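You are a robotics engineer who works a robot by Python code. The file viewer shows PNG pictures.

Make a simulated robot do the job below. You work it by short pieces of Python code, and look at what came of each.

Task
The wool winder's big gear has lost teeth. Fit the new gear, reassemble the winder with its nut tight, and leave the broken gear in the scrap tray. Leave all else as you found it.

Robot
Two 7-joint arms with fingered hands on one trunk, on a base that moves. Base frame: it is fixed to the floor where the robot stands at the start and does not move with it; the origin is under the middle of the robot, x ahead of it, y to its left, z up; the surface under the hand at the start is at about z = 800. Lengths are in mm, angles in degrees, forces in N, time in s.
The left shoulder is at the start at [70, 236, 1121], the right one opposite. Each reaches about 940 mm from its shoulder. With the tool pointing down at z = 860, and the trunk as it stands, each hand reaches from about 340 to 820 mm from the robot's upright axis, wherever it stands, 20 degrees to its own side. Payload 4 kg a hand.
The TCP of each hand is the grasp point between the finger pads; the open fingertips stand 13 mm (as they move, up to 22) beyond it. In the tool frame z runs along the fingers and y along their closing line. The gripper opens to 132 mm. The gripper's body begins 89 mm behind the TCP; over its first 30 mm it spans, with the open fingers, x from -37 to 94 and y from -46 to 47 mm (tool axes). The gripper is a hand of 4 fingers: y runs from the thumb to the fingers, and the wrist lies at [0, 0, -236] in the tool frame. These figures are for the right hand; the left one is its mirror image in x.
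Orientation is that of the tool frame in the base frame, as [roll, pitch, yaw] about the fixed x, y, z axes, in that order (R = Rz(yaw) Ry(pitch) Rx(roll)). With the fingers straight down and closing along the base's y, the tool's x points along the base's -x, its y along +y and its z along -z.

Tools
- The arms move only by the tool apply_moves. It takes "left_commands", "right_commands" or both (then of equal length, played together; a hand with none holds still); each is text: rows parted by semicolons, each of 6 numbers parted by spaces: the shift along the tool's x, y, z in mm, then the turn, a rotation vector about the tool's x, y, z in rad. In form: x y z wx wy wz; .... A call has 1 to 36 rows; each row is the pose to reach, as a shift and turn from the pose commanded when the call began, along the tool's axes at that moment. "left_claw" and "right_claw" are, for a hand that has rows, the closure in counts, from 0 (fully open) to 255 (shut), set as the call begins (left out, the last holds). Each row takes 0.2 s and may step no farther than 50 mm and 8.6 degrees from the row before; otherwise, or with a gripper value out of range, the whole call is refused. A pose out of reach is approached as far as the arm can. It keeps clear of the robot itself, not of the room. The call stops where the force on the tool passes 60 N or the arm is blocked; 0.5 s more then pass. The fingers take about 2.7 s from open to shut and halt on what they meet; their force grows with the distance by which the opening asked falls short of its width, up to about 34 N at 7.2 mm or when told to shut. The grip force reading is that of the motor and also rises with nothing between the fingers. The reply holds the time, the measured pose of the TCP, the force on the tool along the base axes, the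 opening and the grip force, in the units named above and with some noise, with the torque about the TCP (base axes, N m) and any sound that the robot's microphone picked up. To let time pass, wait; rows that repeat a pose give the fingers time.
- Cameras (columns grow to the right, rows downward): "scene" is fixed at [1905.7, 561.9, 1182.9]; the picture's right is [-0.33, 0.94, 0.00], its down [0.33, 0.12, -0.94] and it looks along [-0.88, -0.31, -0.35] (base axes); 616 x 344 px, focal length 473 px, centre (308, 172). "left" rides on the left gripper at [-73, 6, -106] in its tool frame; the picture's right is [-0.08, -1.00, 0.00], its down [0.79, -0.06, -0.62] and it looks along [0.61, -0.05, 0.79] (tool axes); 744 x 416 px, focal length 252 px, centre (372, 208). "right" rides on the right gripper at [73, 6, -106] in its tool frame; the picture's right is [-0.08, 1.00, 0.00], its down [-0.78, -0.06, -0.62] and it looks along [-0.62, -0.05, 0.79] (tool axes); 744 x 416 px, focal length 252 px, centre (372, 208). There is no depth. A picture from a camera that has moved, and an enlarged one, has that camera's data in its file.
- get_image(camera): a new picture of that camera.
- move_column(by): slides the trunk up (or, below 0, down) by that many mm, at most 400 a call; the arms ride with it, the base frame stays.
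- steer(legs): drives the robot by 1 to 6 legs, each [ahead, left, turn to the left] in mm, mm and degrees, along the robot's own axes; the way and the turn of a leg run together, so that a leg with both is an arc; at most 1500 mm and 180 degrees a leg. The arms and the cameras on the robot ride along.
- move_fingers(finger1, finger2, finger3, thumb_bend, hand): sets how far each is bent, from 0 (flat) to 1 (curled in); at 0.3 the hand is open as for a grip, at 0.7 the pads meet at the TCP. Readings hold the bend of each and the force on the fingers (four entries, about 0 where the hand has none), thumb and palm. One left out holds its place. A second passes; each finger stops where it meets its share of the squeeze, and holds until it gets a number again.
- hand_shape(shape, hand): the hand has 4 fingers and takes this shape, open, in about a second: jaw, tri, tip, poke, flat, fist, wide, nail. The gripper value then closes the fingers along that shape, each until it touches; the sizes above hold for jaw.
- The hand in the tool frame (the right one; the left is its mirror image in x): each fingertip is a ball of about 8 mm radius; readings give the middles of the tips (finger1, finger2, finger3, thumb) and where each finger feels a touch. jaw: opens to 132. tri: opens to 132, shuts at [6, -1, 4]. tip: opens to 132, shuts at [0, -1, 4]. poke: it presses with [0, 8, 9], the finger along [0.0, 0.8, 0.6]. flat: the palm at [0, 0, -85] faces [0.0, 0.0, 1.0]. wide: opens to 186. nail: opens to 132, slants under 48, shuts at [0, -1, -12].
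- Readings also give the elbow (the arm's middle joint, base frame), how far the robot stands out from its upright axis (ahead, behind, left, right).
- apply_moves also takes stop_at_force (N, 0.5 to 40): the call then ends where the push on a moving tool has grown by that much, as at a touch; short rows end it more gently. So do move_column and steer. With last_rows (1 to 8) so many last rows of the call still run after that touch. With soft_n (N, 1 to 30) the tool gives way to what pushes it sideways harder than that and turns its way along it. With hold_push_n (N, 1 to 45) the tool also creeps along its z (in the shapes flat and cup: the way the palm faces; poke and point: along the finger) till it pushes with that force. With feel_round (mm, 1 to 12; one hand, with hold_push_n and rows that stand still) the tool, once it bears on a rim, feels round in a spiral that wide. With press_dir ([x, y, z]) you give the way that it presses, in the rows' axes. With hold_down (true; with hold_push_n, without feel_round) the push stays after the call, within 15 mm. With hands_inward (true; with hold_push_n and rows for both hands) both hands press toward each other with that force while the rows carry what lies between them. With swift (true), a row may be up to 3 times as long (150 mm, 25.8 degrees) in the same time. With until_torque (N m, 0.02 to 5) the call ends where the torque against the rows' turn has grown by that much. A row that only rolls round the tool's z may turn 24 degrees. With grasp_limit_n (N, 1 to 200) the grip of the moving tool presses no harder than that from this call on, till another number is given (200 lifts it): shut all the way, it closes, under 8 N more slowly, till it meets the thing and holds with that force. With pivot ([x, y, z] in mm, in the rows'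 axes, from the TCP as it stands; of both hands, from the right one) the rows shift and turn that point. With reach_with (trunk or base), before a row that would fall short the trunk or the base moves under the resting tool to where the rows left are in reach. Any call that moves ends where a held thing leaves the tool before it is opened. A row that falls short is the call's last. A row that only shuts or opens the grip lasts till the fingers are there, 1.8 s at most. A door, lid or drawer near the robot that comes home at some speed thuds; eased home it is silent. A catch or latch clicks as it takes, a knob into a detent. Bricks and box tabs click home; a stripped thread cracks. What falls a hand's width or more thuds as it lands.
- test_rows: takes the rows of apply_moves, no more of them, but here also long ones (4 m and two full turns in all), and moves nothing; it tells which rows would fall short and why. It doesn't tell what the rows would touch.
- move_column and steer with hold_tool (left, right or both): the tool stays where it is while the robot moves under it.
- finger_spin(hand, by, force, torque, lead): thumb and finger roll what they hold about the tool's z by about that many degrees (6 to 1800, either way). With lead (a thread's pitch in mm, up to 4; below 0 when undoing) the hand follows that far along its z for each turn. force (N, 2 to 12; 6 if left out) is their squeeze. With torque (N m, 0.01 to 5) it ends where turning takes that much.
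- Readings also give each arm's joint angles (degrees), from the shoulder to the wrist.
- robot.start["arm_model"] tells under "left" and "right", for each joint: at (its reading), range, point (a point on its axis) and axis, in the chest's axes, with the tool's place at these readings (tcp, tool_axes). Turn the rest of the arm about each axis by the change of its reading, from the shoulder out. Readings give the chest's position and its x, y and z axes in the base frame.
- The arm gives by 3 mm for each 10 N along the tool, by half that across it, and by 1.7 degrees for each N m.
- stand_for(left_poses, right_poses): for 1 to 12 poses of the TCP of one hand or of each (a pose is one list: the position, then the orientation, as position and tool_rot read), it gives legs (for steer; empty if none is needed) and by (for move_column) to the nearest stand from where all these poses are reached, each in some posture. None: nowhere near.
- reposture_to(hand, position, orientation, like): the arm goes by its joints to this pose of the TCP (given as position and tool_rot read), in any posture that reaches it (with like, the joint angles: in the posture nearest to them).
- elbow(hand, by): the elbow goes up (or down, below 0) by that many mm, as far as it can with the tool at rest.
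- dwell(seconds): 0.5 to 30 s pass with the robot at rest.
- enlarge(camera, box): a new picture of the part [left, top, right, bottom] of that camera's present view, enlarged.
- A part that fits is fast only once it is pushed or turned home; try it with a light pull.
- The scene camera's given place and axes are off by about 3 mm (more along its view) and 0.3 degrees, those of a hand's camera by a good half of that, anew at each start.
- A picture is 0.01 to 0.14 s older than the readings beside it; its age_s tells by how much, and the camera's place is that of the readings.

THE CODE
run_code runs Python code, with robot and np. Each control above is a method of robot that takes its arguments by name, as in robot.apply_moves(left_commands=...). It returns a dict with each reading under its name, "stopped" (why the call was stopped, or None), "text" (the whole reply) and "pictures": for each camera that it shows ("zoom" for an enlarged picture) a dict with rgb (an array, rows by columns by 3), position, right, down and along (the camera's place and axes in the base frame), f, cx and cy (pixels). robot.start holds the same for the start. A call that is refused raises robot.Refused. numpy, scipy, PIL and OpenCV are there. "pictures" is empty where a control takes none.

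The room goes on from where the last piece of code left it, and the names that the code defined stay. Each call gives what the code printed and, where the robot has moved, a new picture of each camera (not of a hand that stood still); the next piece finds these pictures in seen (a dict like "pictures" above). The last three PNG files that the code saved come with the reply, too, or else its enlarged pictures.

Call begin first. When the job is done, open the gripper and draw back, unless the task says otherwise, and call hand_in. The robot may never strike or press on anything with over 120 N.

Request:
begin()

```text
The code runs in /workdir/runs/start0.
clock: 0.0
left_position: [468.6, 332.7, 1014.2]
left_tool_rot: [180.0, -0.1, 180.0]
left_contact_force: [-0.5, 0.2, -0.6]
left_torque: [-0.01, -0.02, 0.0]
left_gripper_width: 131.8
left_gripper_force: 0.1
left_shape: jaw
left_bend: [0.3, 0.3, 0.3, 0.3]
left_finger forces: [0.0, 0.1, 0.0, 0.0, 0.1, 0.0]
left_fingertips: [[-23.3, 74.5, 5.1], [-0.1, 74.1, 5.4], [22.9, 73.5, 5.4], [-0.6, -75.5, 3.5]]
left_joint angles: [-15.9, 146.5, 19.1, 113.1, -56.3, 44.6, -124.4]
left_elbow: [175.7, 417.0, 1398.3]
right_position: [518.9, -101.2, 983.9]
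right_tool_rot: [-180.0, -0.1, -179.8]
right_contact_force: [-0.4, 0.9, 0.0]
right_torque: [0.01, -0.01, -0.01]
right_gripper_width: 131.9
right_gripper_force: 0.1
right_shape: jaw
right_bend: [0.3, 0.3, 0.3, 0.3]
right_finger forces: [0.0, 0.0, 0.1, 0.1, 0.0, 0.1]
right_fingertips: [[22.4, 73.6, 4.7], [0.2, 74.5, 4.6], [-23.2, 74.9, 4.9], [-0.6, -74.5, 4.0]]
right_joint angles: [124.1, 22.5, -106.6, 97.1, -83.7, 30.6, 71.7]
right_elbow: [349.7, -341.7, 1299.9]
trunk travel left (down, up): [-600.0, 340.0]
robot x, y, heading: [-2.6, 4.0, 0.3]
stands out: [571.0, 288.0, 501.0, 412.0]
chest position: [3.9, 0.1, 1119.6]
chest axes: [[1.0, 0.0, -0.0033], [0.0, 1.0, -0.0007], [0.0033, 0.0007, 1.0]]
at 0 s; pictures: scene, right, left
```

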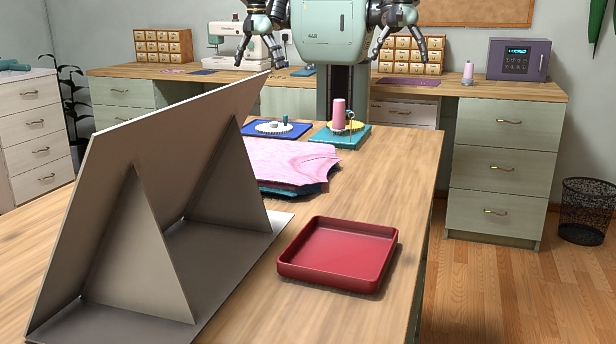

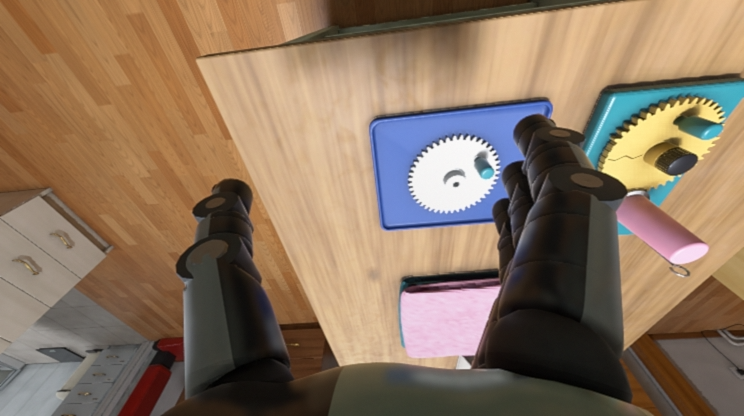

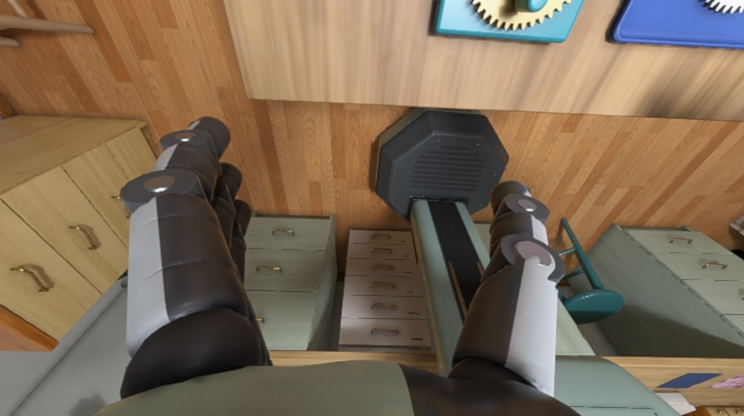

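```python
print(robot.start.keys())
for k,v in robot.start['pictures'].items():
    print(k,{a:(b if a!='rgb' else b.shape) for a,b in v.items()})
print(robot.start['arm_model'])
r=robot.enlarge(camera='scene',box=[230,85,390,175])
r=robot.enlarge(camera='right',box=[560,60,744,290])
r=robot.enlarge(camera='right',box=[360,85,560,240])
```

```text
dict_keys(['stopped', 'text', 'clock', 'left_position', 'left_tool_rot', 'left_contact_force', 'left_torque', 'left_gripper_width', 'left_gripper_force', 'left_shape', 'left_bend', 'left_finger forces', 'left_fingertips', 'left_joint angles', 'left_elbow', 'right_position', 'right_tool_rot', 'right_contact_force', 'right_torque', 'right_gripper_width', 'right_gripper_force', 'right_shape', 'right_bend', 'right_finger forces', 'right_fingertips', 'right_joint angles', 'right_elbow', 'trunk travel left (down, up)', 'robot x, y, heading', 'stands out', 'chest position', 'chest axes', 'pictures', 'arm_model'])
scene {'position': array([1905.7,  561.9, 1182.9]), 'right': array([-0.3325,  0.9431,  0.    ]), 'down': array([ 0.3296,  0.1162, -0.937 ]), 'along': array([-0.8836, -0.3116, -0.3494]), 'f': 472.6, 'cx': 308.0, 'cy': 172.0, 'age_s': 0.044, 'rgb': (344, 616, 3)}
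right {'position': array([ 446. ,  -94.3, 1090.6]), 'right': array([ 0.0784,  0.997 , -0.0019]), 'down': array([ 0.7859, -0.0606,  0.6153]), 'along': array([ 0.6134, -0.0498, -0.7882]), 'f': 252.2, 'cx': 372.0, 'cy': 208.0, 'age_s': 0.053, 'rgb': (416, 744, 3)}
left {'position': array([ 541.6,  337.8, 1121.3]), 'right': array([ 0.077 , -0.997 ,  0.0015]), 'down': array([-0.7839, -0.0596,  0.618 ]), 'along': array([-0.6161, -0.0488, -0.7862]), 'f': 252.2, 'cx': 372.0, 'cy': 208.0, 'age_s': 0.038, 'rgb': (416, 744, 3)}
{'left': {'at': [-15.9, 146.46, 19.07, 113.1, -56.32, 44.62, -124.36], 'range': [[-66.0, 170.0], [-23.0, 147.0], [-147.0, 147.0], [2.0, 144.0], [-84.0, 84.0], [-115.0, 115.0], [-172.0, 172.0]], 'point': [[66.3, 161.5, 0.6], [66.3, 234.7, 0.7], [89.8, 292.2, 84.3], [174.8, 417.9, 276.9], [415.4, 299.6, 189.6], [461.2, 330.8, 134.1], [461.5, 330.8, 79.1]], 'axis': [[0.0, -1.0, -0.0007], [0.9627, 0.0002, -0.2707], [-0.2257, -0.5519, -0.8028], [0.1732, 0.7882, -0.5906], [-0.5837, -0.4008, -0.7061], [-0.5641, 0.8257, -0.0023], [-0.0057, -0.001, 1.0]], 'slides': [False, False, False, False, False, False, False], 'tcp': [462.5, 331.0, -102.3], 'tool_axes': [[-1.0, 0.0003, -0.0057], [0.0003, 1.0, 0.001], [0.0057, 0.001, -1.0]]}, 'right': {'at': [124.1, 22.48, -106.56, 97.12, -83.7, 30.56, 71.74], 'range': [[-66.0, 170.0], [-23.0, 147.0], [-147.0, 147.0], [2.0, 144.0], [-84.0, 84.0], [-115.0, 115.0], [-172.0, 172.0]], 'point': [[66.3, -163.1, 0.4], [66.3, -236.3, 0.3], [145.9, -276.2, 54.5], [346.0, -341.5, 180.2], [473.9, -90.4, 170.3], [512.2, -103.0, 102.9], [512.5, -103.0, 47.9]], 'axis': [[0.0, -1.0, -0.0007], [0.5634, 0.0006, -0.8262], [0.7634, -0.3828, 0.5203], [-0.45, 0.2628, 0.8535], [0.8149, -0.2701, 0.5128], [0.3137, 0.9495, 0.0017], [0.0053, 0.0, -1.0]],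 'slides': [False, False, False, False, False, False, False], 'tcp': [513.5, -102.9, -133.4], 'tool_axes': [[-1.0, 0.0004, -0.0053], [0.0004, 1.0, 0.0], [0.0053, 0.0, -1.0]]}}
at 0 s; pictures: 002_zoom.png, 003_zoom.png, 004_zoom.png
```

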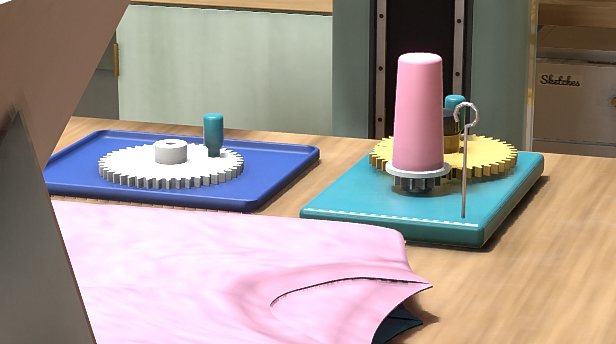

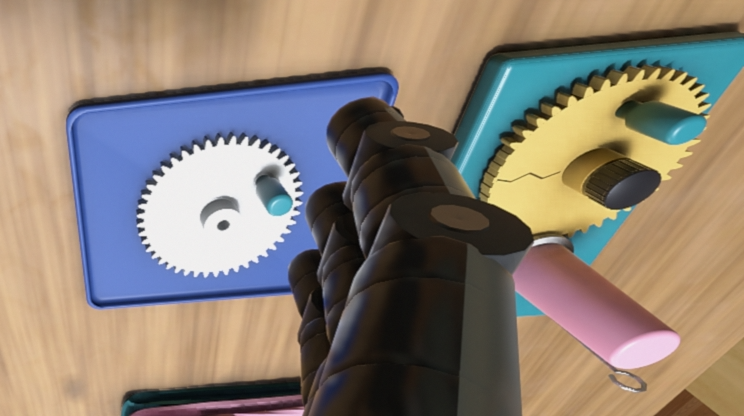

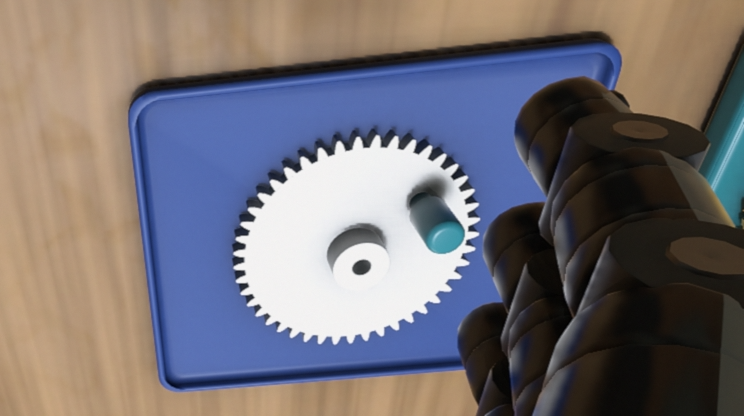

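```python
from scipy.spatial.transform import Rotation as Ro
from PIL import Image, ImageDraw
import cv2
np.set_printoptions(precision=1,suppress=True)
def ray(p,u,v):
    d=p['along']+p['right']*(u-p['cx'])/p['f']+p['down']*(v-p['cy'])/p['f']
    return np.array(p['position'],float),d/np.linalg.norm(d)
def onz(p,u,v,z):
    o,d=ray(p,u,v); return o+d*(z-o[2])/d[2]
def proj(p,X):
    d=np.array(X,float)-p['position']; z=d@p['along']
    return np.array([p['cx']+p['f']*(d@p['right'])/z,p['cy']+p['f']*(d@p['down'])/z]).T
def tri(rs):
    A=np.zeros((3,3));b=np.zeros(3)
    for o,d in rs:
        M=np.eye(3)-np.outer(d,d);A+=M;b+=M@o
    X=np.linalg.solve(A,b)
    return X,[float(np.linalg.norm((np.eye(3)-np.outer(d,d))@(X-o))) for o,d in rs]
P0=robot.start['pictures']
S=P0['scene']
for n,uv in dict(tray1=(277,263),tray2=(377,283),tray3=(399,230),tray4=(314,216),tabcorner=(444,131),ease1=(294,213),ease2=(190,343),ease3=(25,335),cloth1=(340,160),cloth2=(320,195)).items():
    print(n,onz(S,*uv,800),onz(S,*uv,825))
R=P0['right']
print('white hub',tri([ray(R,456,184),ray(S,230+171/616*160,85+143/344*90)]))
print('white handle',tri([ray(R,487,173),ray(S,230+213/616*160,85+115/344*90)]))
print('yellow handle',tri([ray(R,711,131),ray(S,230+455/616*160,85+97/344*90)]))
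print('spool',tri([ray(R,694,252),ray(S,230+420/616*160,85+57/344*90)]))
for uv in [(197,57),(372,120),(385,229),(552,100),(605,88)]:
    print(uv,onz(R,*uv,800))
r=robot.enlarge(camera='scene',box=[0,50,420,344])
```

```text
tray1 [1328.8  308.2  800. ] [1366.4  324.7  825. ]
tray2 [1331.   463.3  800. ] [1368.5  469.8  825. ]
tray3 [1157.7  466.5  800. ] [1206.6  472.7  825. ]
tray4 [1154.1  308.6  800. ] [1203.1  325.2  825. ]
tabcorner [466.3 490.1 800. ] [560.3 494.8 825. ]
ease1 [1154.3  269.   800. ] [1203.4  288.1  825. ]
ease2 [1526.8  281.   800. ] [1551.5  299.3  825. ]
ease3 [1580.7   85.8  800. ] [1601.9  116.9  825. ]
cloth1 [830.3 267.1 800. ] [900.5 286.3 825. ]
cloth2 [1056.5  288.5  800. ] [1112.   306.4  825. ]
white hub (array([623.6,  -0.9, 822.7]), [2.4844452672694697, 2.4844452672693005])
white handle (array([599.1,  25.5, 841.6]), [2.214301204441383, 2.2143012044413988])
yellow handle (array([558.1, 213.3, 861.6]), [0.8244139510842782, 0.8244139510844164])
spool (array([663.8, 215.2, 915.3]), [0.8642140505140593, 0.8642140505139405])
(197, 57) [ 468.3 -271.7  800. ]
(372, 120) [ 544.3 -102.6  800. ]
(385, 229) [715.2 -95.7 800. ]
(552, 100) [537.8  95.5 800. ]
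(605, 88) [529.7 147.3 800. ]
at 0 s; pictures: 005_zoom.png
```

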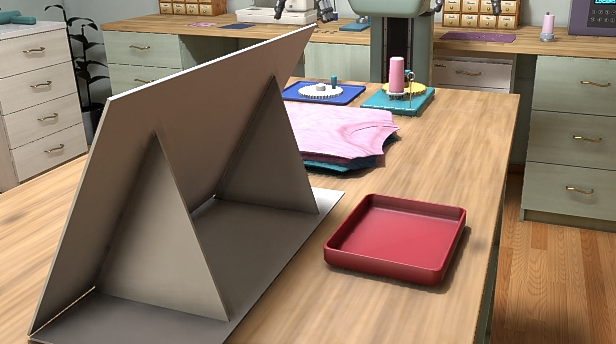

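```python
ST={'r':robot.start}
def upd(r):
    if 'right_position' in r: ST['r']=r
    return r
def pose(h):
    r=ST['r']; return np.array(r[h+'_position'],float),Ro.from_euler('xyz',r[h+'_tool_rot'],degrees=True).as_matrix()
def eul(Rm): return list(Ro.from_matrix(Rm).as_euler('xyz',degrees=True))
def down(yaw=180): return Ro.from_euler('xyz',[180,0,yaw],degrees=True).as_matrix()
def mkrows(h,p,Rm=None,step=40,astep=7.5,n=None,start=None):
    p0,R0=pose(h) if start is None else start
    if Rm is None: Rm=R0
    d=R0.T@(np.array(p,float)-p0); w=Ro.from_matrix(R0.T@Rm).as_rotvec()
    if n is None: n=max(1,int(np.ceil(np.linalg.norm(d)/step)),int(np.ceil(np.degrees(np.linalg.norm(w))/astep)))
    return [np.r_[d*(i+1)/n,w*(i+1)/n] for i in range(n)]
def txt(rows): return '; '.join(' '.join('%.4f'%x for x in r) for r in rows)
def brief(r,h):
    print(h,'t',r.get('clock'),'stop',r['stopped'],'pos',r[h+'_position'],'rot',r[h+'_tool_rot'],'F',r[h+'_contact_force'],'T',r[h+'_torque'],'w',r[h+'_gripper_width'],'gf',r[h+'_gripper_force'])
def go(h,p,Rm=None,step=40,astep=7.5,claw=None,hold=0,quiet=False,**kw):
    rows=mkrows(h,p,Rm,step,astep)
    if len(rows)+hold>36: rows=mkrows(h,p,Rm,n=36-hold)
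    rows+= [rows[-1]]*hold
    a={h+'_commands':txt(rows)}
    if claw is not None: a[h+'_claw']=int(claw)
    r=upd(robot.apply_moves(**a,**kw))
    if not quiet: brief(r,h)
    return r
def test(h,p,Rm=None):
    r=robot.test_rows(**{h+'_commands':txt(mkrows(h,p,Rm))}); print(r['text']); return r
CAM={'right':(np.array([73,6,-106.]),np.array([[-0.08,1,0],[-0.78,-0.06,-0.62],[-0.62,-0.05,0.79]])),
     'left':(np.array([-73,6,-106.]),np.array([[-0.08,-1,0],[0.79,-0.06,-0.62],[0.61,-0.05,0.79]]))}
for h in CAM:
    p,Rm=pose(h);c=P0[h]
    CAM[h]=(Rm.T@(c['position']-p),np.array([Rm.T@c[k] for k in('right','down','along')]))
print(CAM)
def lookpose(h,cpos,target,up=(0,0,1)):
    a=np.array(target,float)-cpos;a/=np.linalg.norm(a)
    rr=np.cross(a,up);rr/=np.linalg.norm(rr);dd=np.cross(a,rr)
    Rm=np.array([rr,dd,a]).T@CAM[h][1]
    Rm=Ro.from_matrix(Rm).as_matrix()
    return np.array(cpos)-Rm@CAM[h][0],Rm
p,Rm=lookpose('right',np.array([700,-330,1180.]),[1370,130,930],up=(0,0,-1))
print(p,eul(Rm),Rm)
test('right',p,Rm)
```

```text
{'right': (array([  73.1,    7.2, -106.6]), array([[-0.1,  1. ,  0. ],
       [-0.8, -0.1, -0.6],
       [-0.6, -0.1,  0.8]])), 'left': (array([ -72.8,    5.1, -107.2]), array([[-0.1, -1. , -0. ],
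       [ 0.8, -0.1, -0.6],
       [ 0.6, -0. ,  0.8]]))}
[ 800.4 -262.2 1134.4] [np.float64(-176.8418556260456), np.float64(34.6973856221884), np.float64(-139.81187805876155)] [[-0.6 -0.6  0.5]
 [-0.5  0.8  0.3]
 [-0.6 -0.  -0.8]]
every row is in reach
right fingertips at the last pose, as now bent (base frame): [[742.0, -217.0, 1115.0], [756.0, -205.0, 1128.0], [771.0, -192.0, 1141.0], [848.0, -322.0, 1136.0]]
at 0 s; pictures: scene
```

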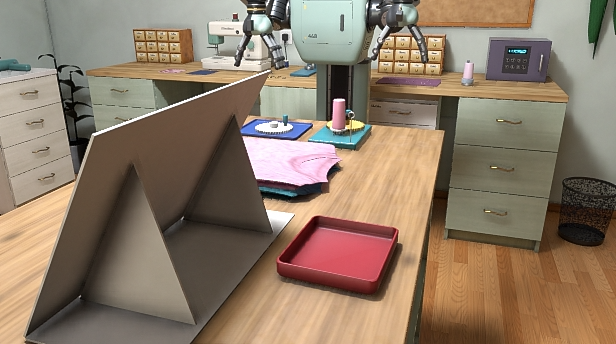

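```python
r=go('right',p,Rm)
print(r['text'])
def save(im,name='a.png',rot=False):
    im=np.array(im)
    if rot: im=im[::-1,::-1]
    Image.fromarray(im).save(name)
save(r['pictures']['right']['rgb'],'a.png',True)
```

```text
right t 2.3 stop None pos [801.9, -266.6, 1134.4] rot [-176.9, 34.4, -140.1] F [0.7, 0.4, 0.4] T [-0.01, 0.0, 0.03] w 131.9 gf 0.1
clock: 2.3
left_position: [470.8, 331.5, 1014.9]
left_tool_rot: [180.0, -0.1, 180.0]
left_contact_force: [0.4, -0.1, -0.5]
left_torque: [-0.02, 0.02, 0.01]
left_gripper_width: 131.8
left_gripper_force: 0.0
left_shape: jaw
left_bend: [0.3, 0.3, 0.3, 0.3]
left_finger forces: [0.0, 0.0, 0.1, 0.0, 0.1, 0.0]
left_fingertips: [[-23.3, 74.5, 5.1], [-0.1, 74.1, 5.4], [22.9, 73.5, 5.4], [-0.6, -75.5, 3.5]]
left_joint angles: [-15.8, 146.4, 19.1, 113.2, -56.3, 44.6, -124.3]
left_elbow: [175.7, 417.0, 1398.3]
right_position: [801.9, -266.6, 1134.4]
right_tool_rot: [-176.9, 34.4, -140.1]
right_contact_force: [0.7, 0.4, 0.4]
right_torque: [-0.01, 0.0, 0.03]
right_gripper_width: 131.9
right_gripper_force: 0.1
right_shape: jaw
right_bend: [0.3, 0.3, 0.3, 0.3]
right_finger forces: [0.0, 0.1, 0.1, 0.1, 0.0, 0.0]
right_fingertips: [[22.4, 73.6, 4.7], [0.2, 74.5, 4.6], [-23.2, 74.9, 4.9], [-0.6, -74.5, 4.0]]
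right_joint angles: [126.0, 20.1, -132.5, 39.0, -54.5, 50.9, -1.7]
right_elbow: [354.2, -333.3, 1300.0]
right joints allow a turn about the tool's z of: [190.0, -190.0]
trunk travel left (down, up): [-600.0, 340.0]
robot x, y, heading: [-2.6, 4.0, 0.3]
stands out: [866.0, 288.0, 500.0, 409.0]
chest position: [4.4, 0.5, 1121.6]
chest axes: [[1.0, -0.0001, -0.0042], [0.0001, 1.0, -0.0002], [0.0042, 0.0002, 1.0]]
Traceback (most recent call last):
  File "code4", line 7, in <module>
    save(r['pictures']['right']['rgb'],'a.png',True)
         ~~~~~~~~~~~~~^^^^^^^^^
KeyError: 'right'
at 2 s; pictures: scene, right
```

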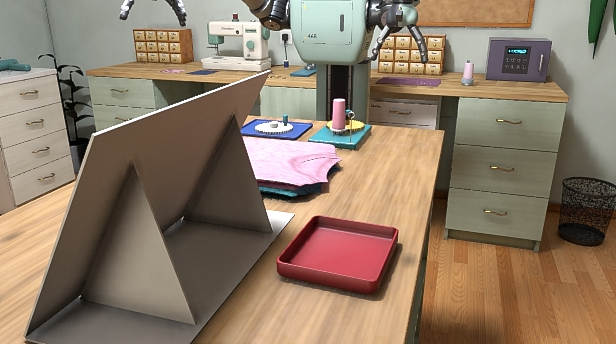

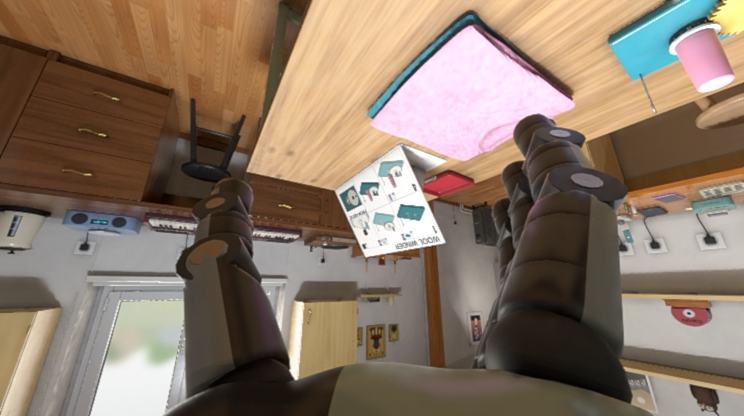

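```python
def zoom(cam,box,name=None,rot=False,scale=1):
    r=robot.enlarge(camera=cam,box=[int(x) for x in box]); z=r['pictures']['zoom']
    if name:
        im=z['rgb']
        if scale!=1: im=cv2.resize(im,None,fx=scale,fy=scale,interpolation=cv2.INTER_CUBIC)
        save(im,name,rot)
    return z
z=zoom('right',[325,138,455,262],'a.png',True,2)
z=zoom('right',[330,195,454,265],'b.png',True,2)
z=zoom('right',[330,140,454,210],'c.png',True,2)
```

```text
at 2 s; pictures: a.png, b.png, c.png
```

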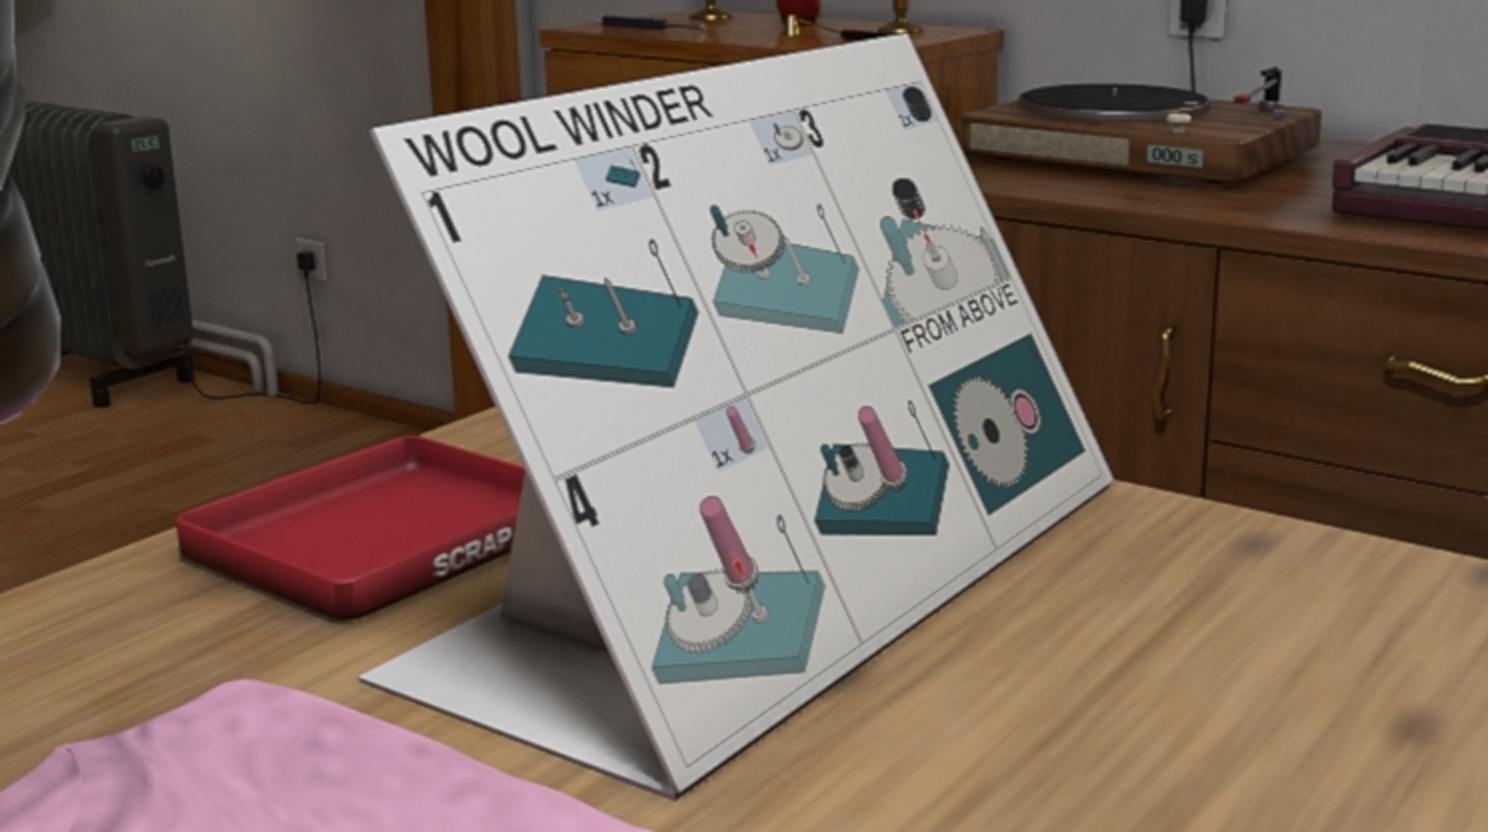

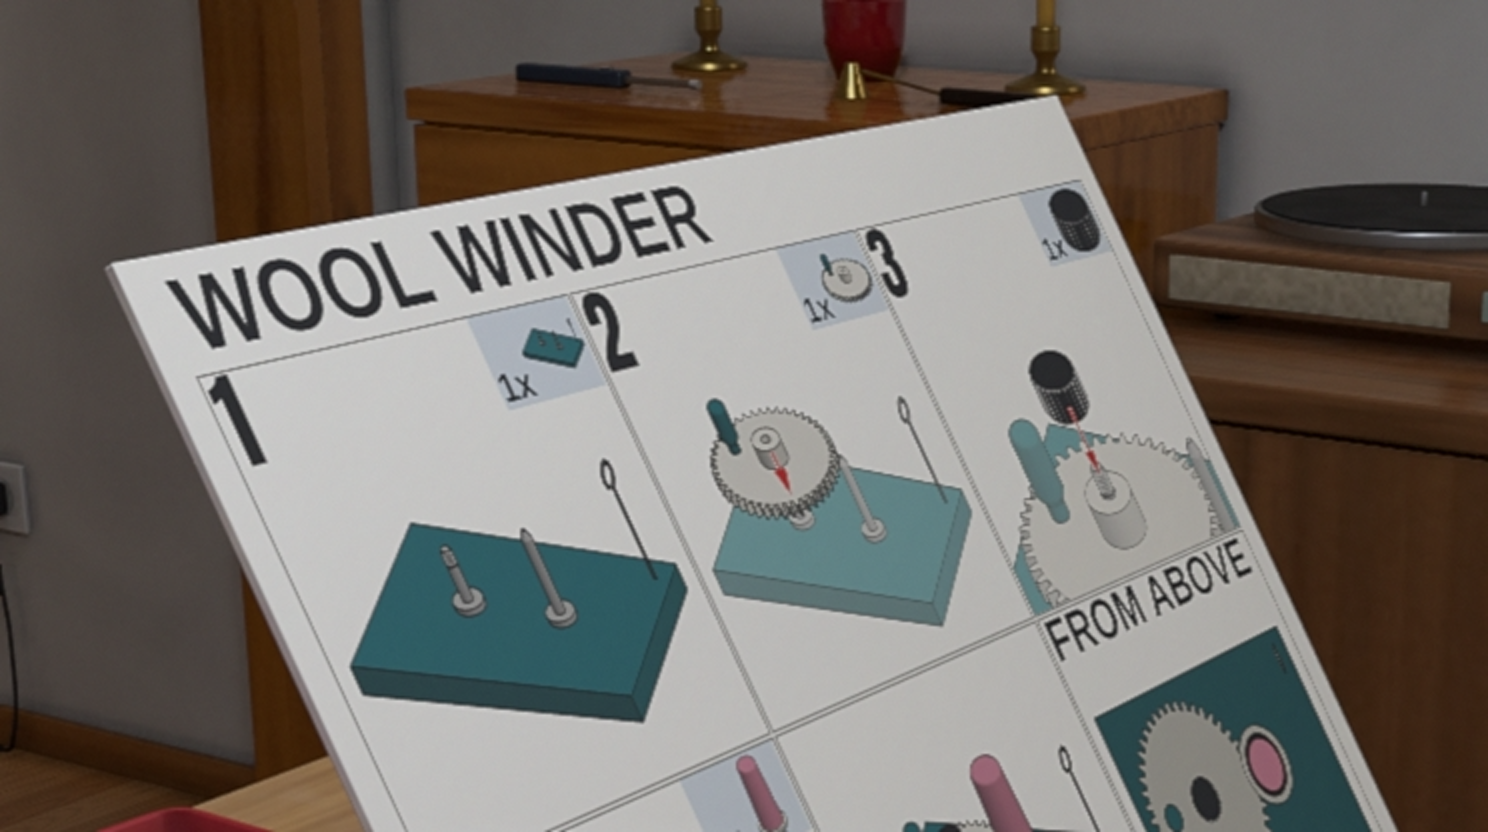

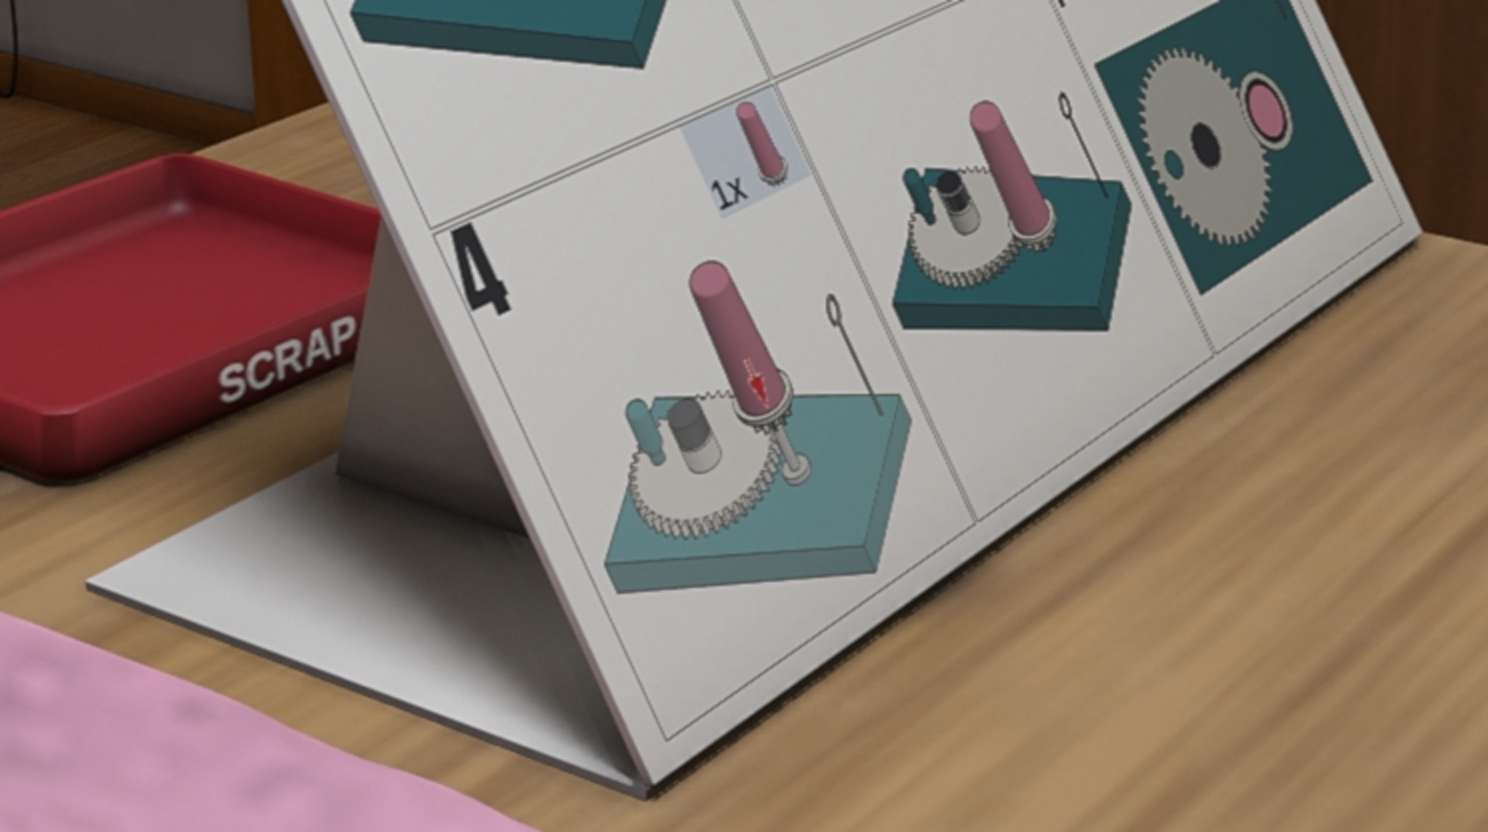

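```python
r=go('left',[450,450,1060],down(180))
r=go('right',[600,0,1080],down(180))
r=go('right',[540,190,1010],down(180))
```

```text
left t 4.2 stop None pos [448.8, 451.4, 1061.7] rot [-179.9, -0.1, 180.0] F [0.7, -0.7, 0.3] T [-0.01, 0.02, 0.04] w 131.8 gf 0.1
right t 7.2 stop None pos [599.8, 2.6, 1080.1] rot [180.0, -0.2, -179.9] F [-0.3, 0.2, 0.9] T [-0.03, 0.03, 0.01] w 131.9 gf 0.1
right t 8.0 stop None pos [580.4, 62.5, 1058.7] rot [-179.9, -0.1, -180.0] F [0.0, 0.2, 0.2] T [-0.03, -0.01, 0.02] w 131.9 gf 0.0
at 8 s; pictures: scene, right, left
```

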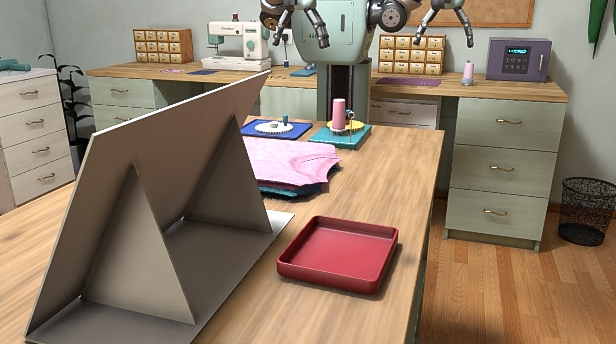

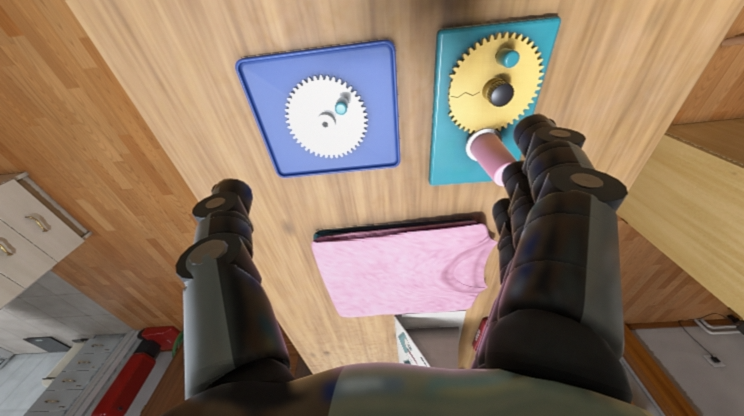

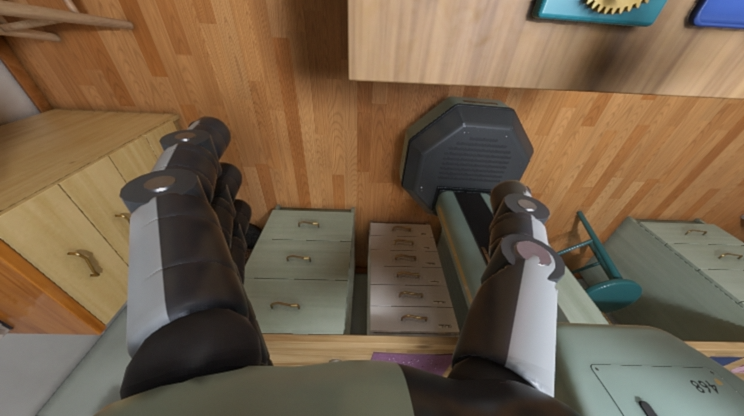

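```python
print(r['text'])
test('right',[540,190,1010],down(180))
test('right',[560,190,1010],down(-150))
test('right',[600,200,880],down(-150))
print(robot.stand_for(right_poses=[[590,200,870,180,0,180],[590,200,1000,180,0,180],[620,0,850,180,0,180]],left_poses=[[664,215,900,180,0,180],[664,215,1000,180,0,180],[590,200,1000,180,0,180]]))
```

```text
clock: 8.0
left_position: [449.2, 451.7, 1061.5]
left_tool_rot: [-179.9, -0.1, 180.0]
left_contact_force: [0.0, 0.1, 0.0]
left_torque: [0.0, 0.0, 0.0]
left_gripper_width: 131.8
left_gripper_force: 0.0
left_shape: jaw
left_bend: [0.3, 0.3, 0.3, 0.3]
left_finger forces: [0.0, 0.1, 0.0, 0.1, 0.0, 0.0]
left_fingertips: [[-23.3, 74.5, 5.1], [-0.1, 74.1, 5.4], [22.9, 73.5, 5.4], [-0.6, -75.5, 3.5]]
left_joint angles: [-8.6, 141.4, 8.9, 101.8, -71.5, 48.2, -151.5]
left_elbow: [142.1, 446.7, 1389.8]
right_position: [580.4, 62.5, 1058.7]
right_tool_rot: [-179.9, -0.1, -180.0]
right_contact_force: [0.0, 0.2, 0.2]
right_torque: [-0.03, -0.01, 0.02]
right_gripper_width: 131.9
right_gripper_force: 0.0
right_shape: jaw
right_bend: [0.3, 0.3, 0.3, 0.3]
right_finger forces: [0.0, 0.1, 0.1, 0.0, 0.0, 0.0]
right_fingertips: [[22.4, 73.6, 4.7], [0.2, 74.5, 4.6], [-23.2, 74.9, 4.9], [-0.6, -74.5, 4.0]]
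right_joint angles: [135.4, -16.5, -133.1, 55.9, -69.7, 66.4, 67.0]
right_elbow: [315.9, -115.6, 1338.7]
right hand out of reach, approached as far as the arm can: row 2 (row 2: the arm would meet the robot's body; short by 5.0 mm and 0.0 degrees)
right joints allow a turn about the tool's z of: [10.0, -50.0]
trunk travel left (down, up): [-600.0, 340.0]
robot x, y, heading: [-2.6, 4.0, 0.3]
stands out: [632.0, 288.0, 535.0, 305.0]
chest position: [3.2, 2.7, 1119.7]
chest axes: [[1.0, -0.0001, -0.0031], [0.0001, 1.0, -0.0021], [0.0031, 0.0021, 1.0]]
right hand would fall short: row 1, 2, 3, 4 (row 1: the arm would meet the robot's body; short by 33.0 mm and 0.0 degrees; no clear posture reaches the last pose from here; it does with the base 71.0 mm ahead and 71.0 to the left; it does with the tool turned by [15.0, 0.0, 0.0] degrees about the base axes; with reach_with the robot looks for a place from which the rows are in reach)
right fingertips at the last pose, as now bent (base frame): [[517.0, 261.0, 1006.0], [540.0, 261.0, 1007.0], [563.0, 261.0, 1007.0], [540.0, 112.0, 1007.0]]
right hand would fall short: row 1, 2, 3, 4, 5 (row 1: the arm would meet the robot's body; short by 26.0 mm and 6.0 degrees; no clear posture reaches the last pose from here; it does with the base 71.0 mm ahead and 71.0 to the left; it does with the tool turned by [14.0, -4.0, 0.0] degrees about the base axes; with reach_with the robot looks for a place from which the rows are in reach)
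right fingertips at the last pose, as now bent (base frame): [[504.0, 240.0, 1006.0], [523.0, 252.0, 1006.0], [543.0, 263.0, 1006.0], [598.0, 123.0, 1007.0]]
right hand would fall short: row 1, 2, 3, 4, 5, 6 (row 1: the arm would meet the robot's body; short by 31.0 mm and 4.0 degrees; no clear posture reaches the last pose from here; it does with the base 71.0 mm ahead and 71.0 to the left; it does with the tool turned by [14.0, -4.0, 0.0] degrees about the base axes; with reach_with the robot looks for a place from which the rows are in reach)
right fingertips at the last pose, as now bent (base frame): [[544.0, 250.0, 876.0], [564.0, 262.0, 877.0], [584.0, 273.0, 877.0], [638.0, 133.0, 877.0]]
{'stopped': None, 'text': 'legs: [[150.0, 0.0, 0.0]]\nby: 100.0', 'legs': [[150.0, 0.0, 0.0]], 'by': 100.0, 'pictures': {}}
at 8 s; pictures: scene
```

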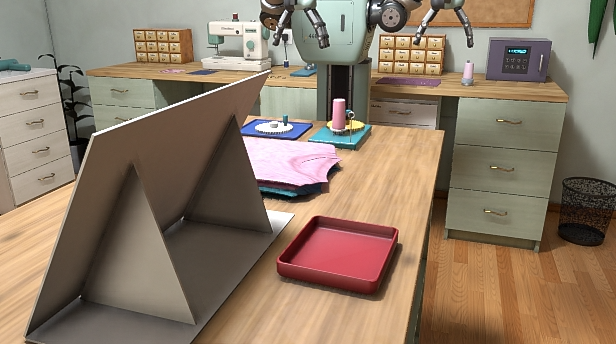

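```python
AM=robot.start['arm_model']
def fk(h,q,full=False):
    m=AM[h];Rm=np.eye(3);t=np.zeros(3);pts=[]
    for i in range(7):
        a=np.array(m['axis'][i]);a=a/np.linalg.norm(a);c=np.array(m['point'][i])
        pts.append(Rm@c+t)
        Ri=Ro.from_rotvec(a*np.radians(q[i]-m['at'][i])).as_matrix()
        t=Rm@(c-Ri@c)+t;Rm=Rm@Ri
    P=Rm@np.array(m['tcp'])+t;Q=Rm@np.array(m['tool_axes']).T
    return (P,Q,pts) if full else (P,Q)
from scipy.optimize import least_squares
def ik(h,P,Q,q0,wm=0.02):
    rg=np.array(AM[h]['range']);mid=rg.mean(1);half=(rg[:,1]-rg[:,0])/2
    def f(q):
        p,R_=fk(h,q)
        return np.r_[p-P,Ro.from_matrix(R_.T@Q).as_rotvec()*300,wm*100*((q-mid)/half)**3]
    s=least_squares(f,np.clip(q0,rg[:,0]+1,rg[:,1]-1),bounds=(rg[:,0],rg[:,1]))
    return s.x,np.linalg.norm(s.fun[:6]),np.min(np.minimum(s.x-rg[:,0],rg[:,1]-s.x))
for h in('left','right'):
    print(fk(h,ST['r'][h+'_joint angles'])[0]+ST['r']['chest position'])
rng=np.random.default_rng(0)
for h,P in (('right',[560,-30,-260]),('right',[560,-30,-400]),('right',[560,-30,-550]),('right',[480,-30,-400]),('left',[560,30,-400])):
  for yaw in (180,-135,-90,135,90,0):
    out=[]
    for k in range(6):
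        rg=np.array(AM[h]['range'])
        q,e,m=ik(h,np.array(P,float),down(yaw),rg[:,0]+rng.random(7)*(rg[:,1]-rg[:,0]))
        if e<2: out.append((m,q))
    out.sort(key=lambda x:-x[0])
    if out: print(h,P,yaw,round(out[0][0]),out[0][1],fk(h,out[0][1],True)[2][3])
```

```text
[ 445.1  451.  1064.7]
[ 577.5   61.3 1062.3]
right [560, -30, -260] -135 20 [ 116.2    6.5 -122.    85.1  -63.5   28.5   32.9] [ 385.5 -249.1  140.3]
right [560, -30, -260] 135 19 [ 115.3    6.9 -120.5   84.8  -65.2   27.6  122.1] [ 387.4 -251.3  135.8]
right [560, -30, -260] 90 7 [ 112.6    8.  -116.2   83.6  -69.8   24.9  164.8] [ 392.5 -257.   122.1]
right [560, -30, -400] 180 20 [  96.5    6.5 -118.5   77.7  -64.1   12.2   72.4] [ 413.9 -248.2   26. ]
right [560, -30, -400] -135 20 [  96.6    6.4 -118.7   77.7  -64.    12.3   27.4] [ 413.9 -247.9   26.5]
right [560, -30, -400] -90 20 [  96.6    6.4 -118.7   77.7  -64.    12.3  -17.6] [ 413.9 -247.9   26.4]
right [560, -30, -400] 135 19 [  95.6    6.9 -117.    77.4  -65.4   11.2  116.6] [ 414.2 -250.    21.6]
right [560, -30, -400] 90 13 [  92.5    8.  -111.7   76.1  -69.9    7.6  158.9] [ 414.5 -255.9    5.4]
right [560, -30, -400] 0 21 [  97.2    6.1 -119.7   78.   -63.    13.  -107. ] [ 413.7 -246.3   29.7]
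right [560, -30, -550] 180 14 [ 27.4  -8.5 -13.9  62.2 -44.4 -91.3 -29.4] [ 252.  -177.4 -288.9]
right [560, -30, -550] -135 19 [  72.     2.9 -107.4   54.5  -65.    -4.3    8.4] [ 395.2 -224.1 -115.1]
right [560, -30, -550] -90 19 [  72.     2.9 -107.4   54.5  -65.    -4.3  -36.7] [ 395.2 -223.9 -115.1]
right [560, -30, -550] 135 18 [  71.2    3.1 -105.5   54.1  -66.    -5.8   97.3] [ 393.9 -225.1 -118.8]
right [560, -30, -550] 90 14 [ 27.2  -8.6 -14.   62.5 -43.2 -91.5  59.5] [ 250.8 -177.  -289.6]
right [560, -30, -550] 0 22 [  74.4    2.1 -113.1   55.8  -62.    -0.1 -123.1] [ 398.8 -220.2 -103.7]
right [480, -30, -400] -90 22 [  98.9   10.7 -118.4   97.5  -62.5    5.5   -4.2] [ 410.7 -274.    40.4]
right [480, -30, -400] 135 20 [  97.5   11.4 -116.5   97.2  -64.4    4.5  130. ] [ 411.1 -277.6   33. ]
right [480, -30, -400] 90 0 [ 113.9   -0.8 -140.5  100.9  -36.7   15.5 -172. ] [ 393.  -211.4  120. ]
right [480, -30, -400] 0 22 [  99.2   10.6 -118.9   97.5  -62.1    5.8  -94. ] [ 410.6 -273.1   42. ]
left [560, 30, -400] 180 21 [  97.2    6.4 -119.7   78.1  -63.    12.9 -107.1] [413.6 246.1  30. ]
left [560, 30, -400] -135 20 [  96.6    6.6 -118.7   77.9  -63.9   12.3  -62.6] [413.8 247.6  26.9]
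left [560, 30, -400] -90 20 [  96.6    6.7 -118.6   77.9  -63.9   12.2  -17.7] [413.8 247.7  26.6]
left [560, 30, -400] 135 0 [  27.1  -10.5  -20.5   86.     1.3 -115.    66.7] [ 248.2  160.9 -287.6]
left [560, 30, -400] 90 13 [  92.5    8.2 -111.7   76.2  -69.9    7.6  158.8] [414.3 255.7   5.6]
left [560, 30, -400] 0 20 [  96.5    6.7 -118.5   77.9  -64.1   12.1   72.3] [413.8 247.9  26.2]
at 8 s; pictures: none, as the robot has not moved
```

```python
r=go('right',[560,-100,1030],down(180))
r=upd(robot.move_column(by=140)); brief(r,'right')
r=upd(robot.steer(legs=[[30,210,0]])); print(r['text'])
```

```text
right t 10.2 stop None pos [560.4, -103.2, 1030.5] rot [179.9, -0.1, 180.0] F [0.8, -0.4, -0.5] T [0.01, -0.01, -0.02] w 131.9 gf 0.2
right t 12.5 stop None pos [560.6, -103.0, 1169.6] rot [179.9, -0.1, -179.9] F [0.0, -0.1, 0.9] T [-0.03, 0.02, 0.02] w 131.9 gf 0.1
clock: 14.7
left_position: [482.2, 664.5, 1199.4]
left_tool_rot: [-179.8, -0.1, 179.9]
left_contact_force: [0.3, -0.2, -1.0]
left_torque: [-0.01, 0.0, 0.01]
left_gripper_width: 131.8
left_gripper_force: 0.1
left_shape: jaw
left_bend: [0.3, 0.3, 0.3, 0.3]
left_finger forces: [0.0, 0.1, 0.0, 0.0, 0.1, 0.1]
left_fingertips: [[-23.3, 74.5, 5.1], [-0.1, 74.1, 5.4], [22.9, 73.5, 5.4], [-0.6, -75.5, 3.5]]
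left_joint angles: [-8.7, 141.2, 8.9, 101.6, -71.8, 48.1, -151.8]
left_elbow: [177.0, 663.2, 1526.7]
right_position: [591.3, 111.5, 1170.7]
right_tool_rot: [180.0, -0.1, 179.9]
right_contact_force: [0.3, 1.8, 0.4]
right_torque: [-0.01, 0.05, 0.0]
right_gripper_width: 131.9
right_gripper_force: 0.0
right_shape: jaw
right_bend: [0.3, 0.3, 0.3, 0.3]
right_finger forces: [0.1, 0.1, 0.0, 0.0, 0.0, 0.0]
right_fingertips: [[22.4, 73.6, 4.7], [0.2, 74.5, 4.6], [-23.2, 74.9, 4.9], [-0.6, -74.5, 4.0]]
right_joint angles: [137.9, 12.9, -126.9, 87.0, -69.7, 47.3, 67.2]
right_elbow: [346.1, -75.4, 1502.6]
trunk travel left (down, up): [-740.0, 200.0]
robot x, y, heading: [30.9, 212.2, -0.1]
stands out: [613.0, 288.0, 537.0, 364.0]
chest position: [36.4, 215.8, 1260.1]
chest axes: [[1.0, -0.0029, -0.0034], [0.0029, 1.0, -0.0026], [0.0034, 0.0026, 1.0]]
at 15 s; pictures: scene, right, left
```

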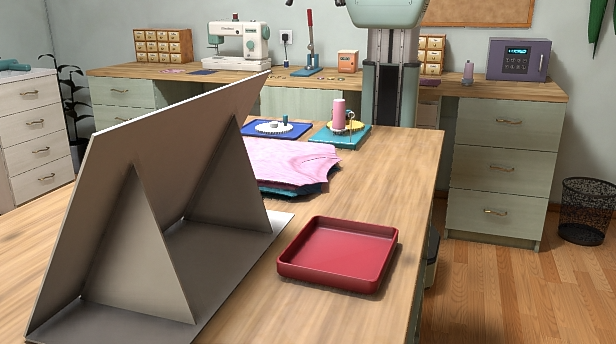

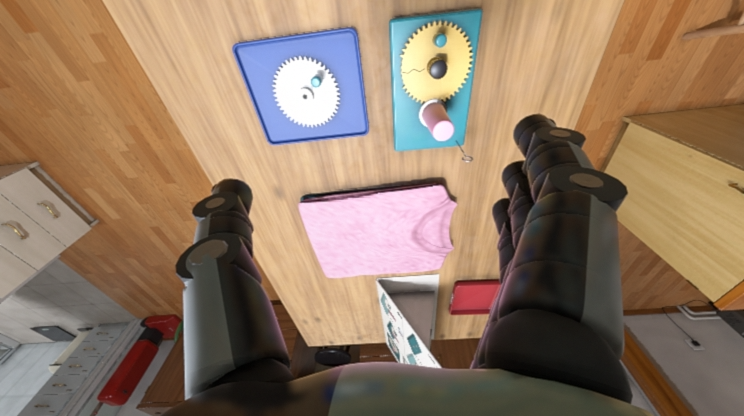

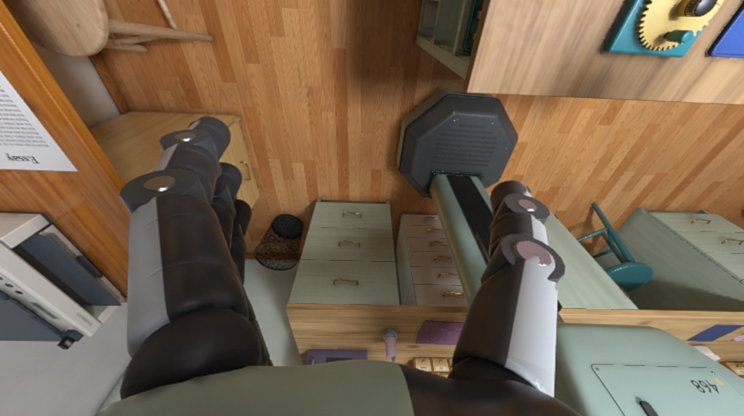

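```python
def zoomat(cam,X,half=62,name=None,scale=1,pic=None):
    p=pic or robot.get_image(camera=cam)['pictures'][cam]
    u,v=proj(p,X);W,H=(616,344) if cam=='scene' else (744,416)
    hv=half*H/W
    u=np.clip(u,half,W-half);v=np.clip(v,hv,H-hv)
    return zoom(cam,[round(u-half),round(v-hv),round(u+half),round(v+hv)],name,False,scale)
V={}
r=go('right',[560,200,975],down(180),hold=2)
V['A']=zoomat('right',[625,205,850],150,'a.png',2)
r=go('right',[615,160,975],down(-90),hold=2)
V['B']=zoomat('right',[625,205,850],150,'b.png',2)
print(r['right_joint angles'])
for k in V: print({a:b for a,b in V[k].items() if a!='rgb'})
```

```text
right t 17.1 stop None pos [560.4, 199.0, 974.9] rot [179.9, -0.1, 179.9] F [-0.2, -0.6, 0.0] T [0.01, 0.02, 0.02] w 131.9 gf 0.1
right t 20.6 stop None pos [614.5, 159.6, 974.8] rot [-179.7, 0.2, -90.1] F [0.4, -1.1, -0.3] T [-0.03, 0.02, 0.01] w 131.9 gf 0.1
[116.7, 7.0, -128.6, 84.9, -56.7, 28.9, -12.5]
{'position': array([ 486.2,  205.2, 1081. ]), 'right': array([0.1, 1. , 0. ]), 'down': array([ 0.8, -0.1,  0.6]), 'along': array([ 0.6, -0. , -0.8]), 'f': 624.6, 'cx': 347.2, 'cy': 287.2, 'age_s': 0.053}
{'position': array([ 608.3,   86.5, 1080.2]), 'right': array([-1. ,  0.1, -0. ]), 'down': array([0.1, 0.8, 0.6]), 'along': array([ 0.1,  0.6, -0.8]), 'f': 624.6, 'cx': 386.9, 'cy': 326.9, 'age_s': 0.027}
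at 21 s; pictures: scene, right, a.png, b.png
```

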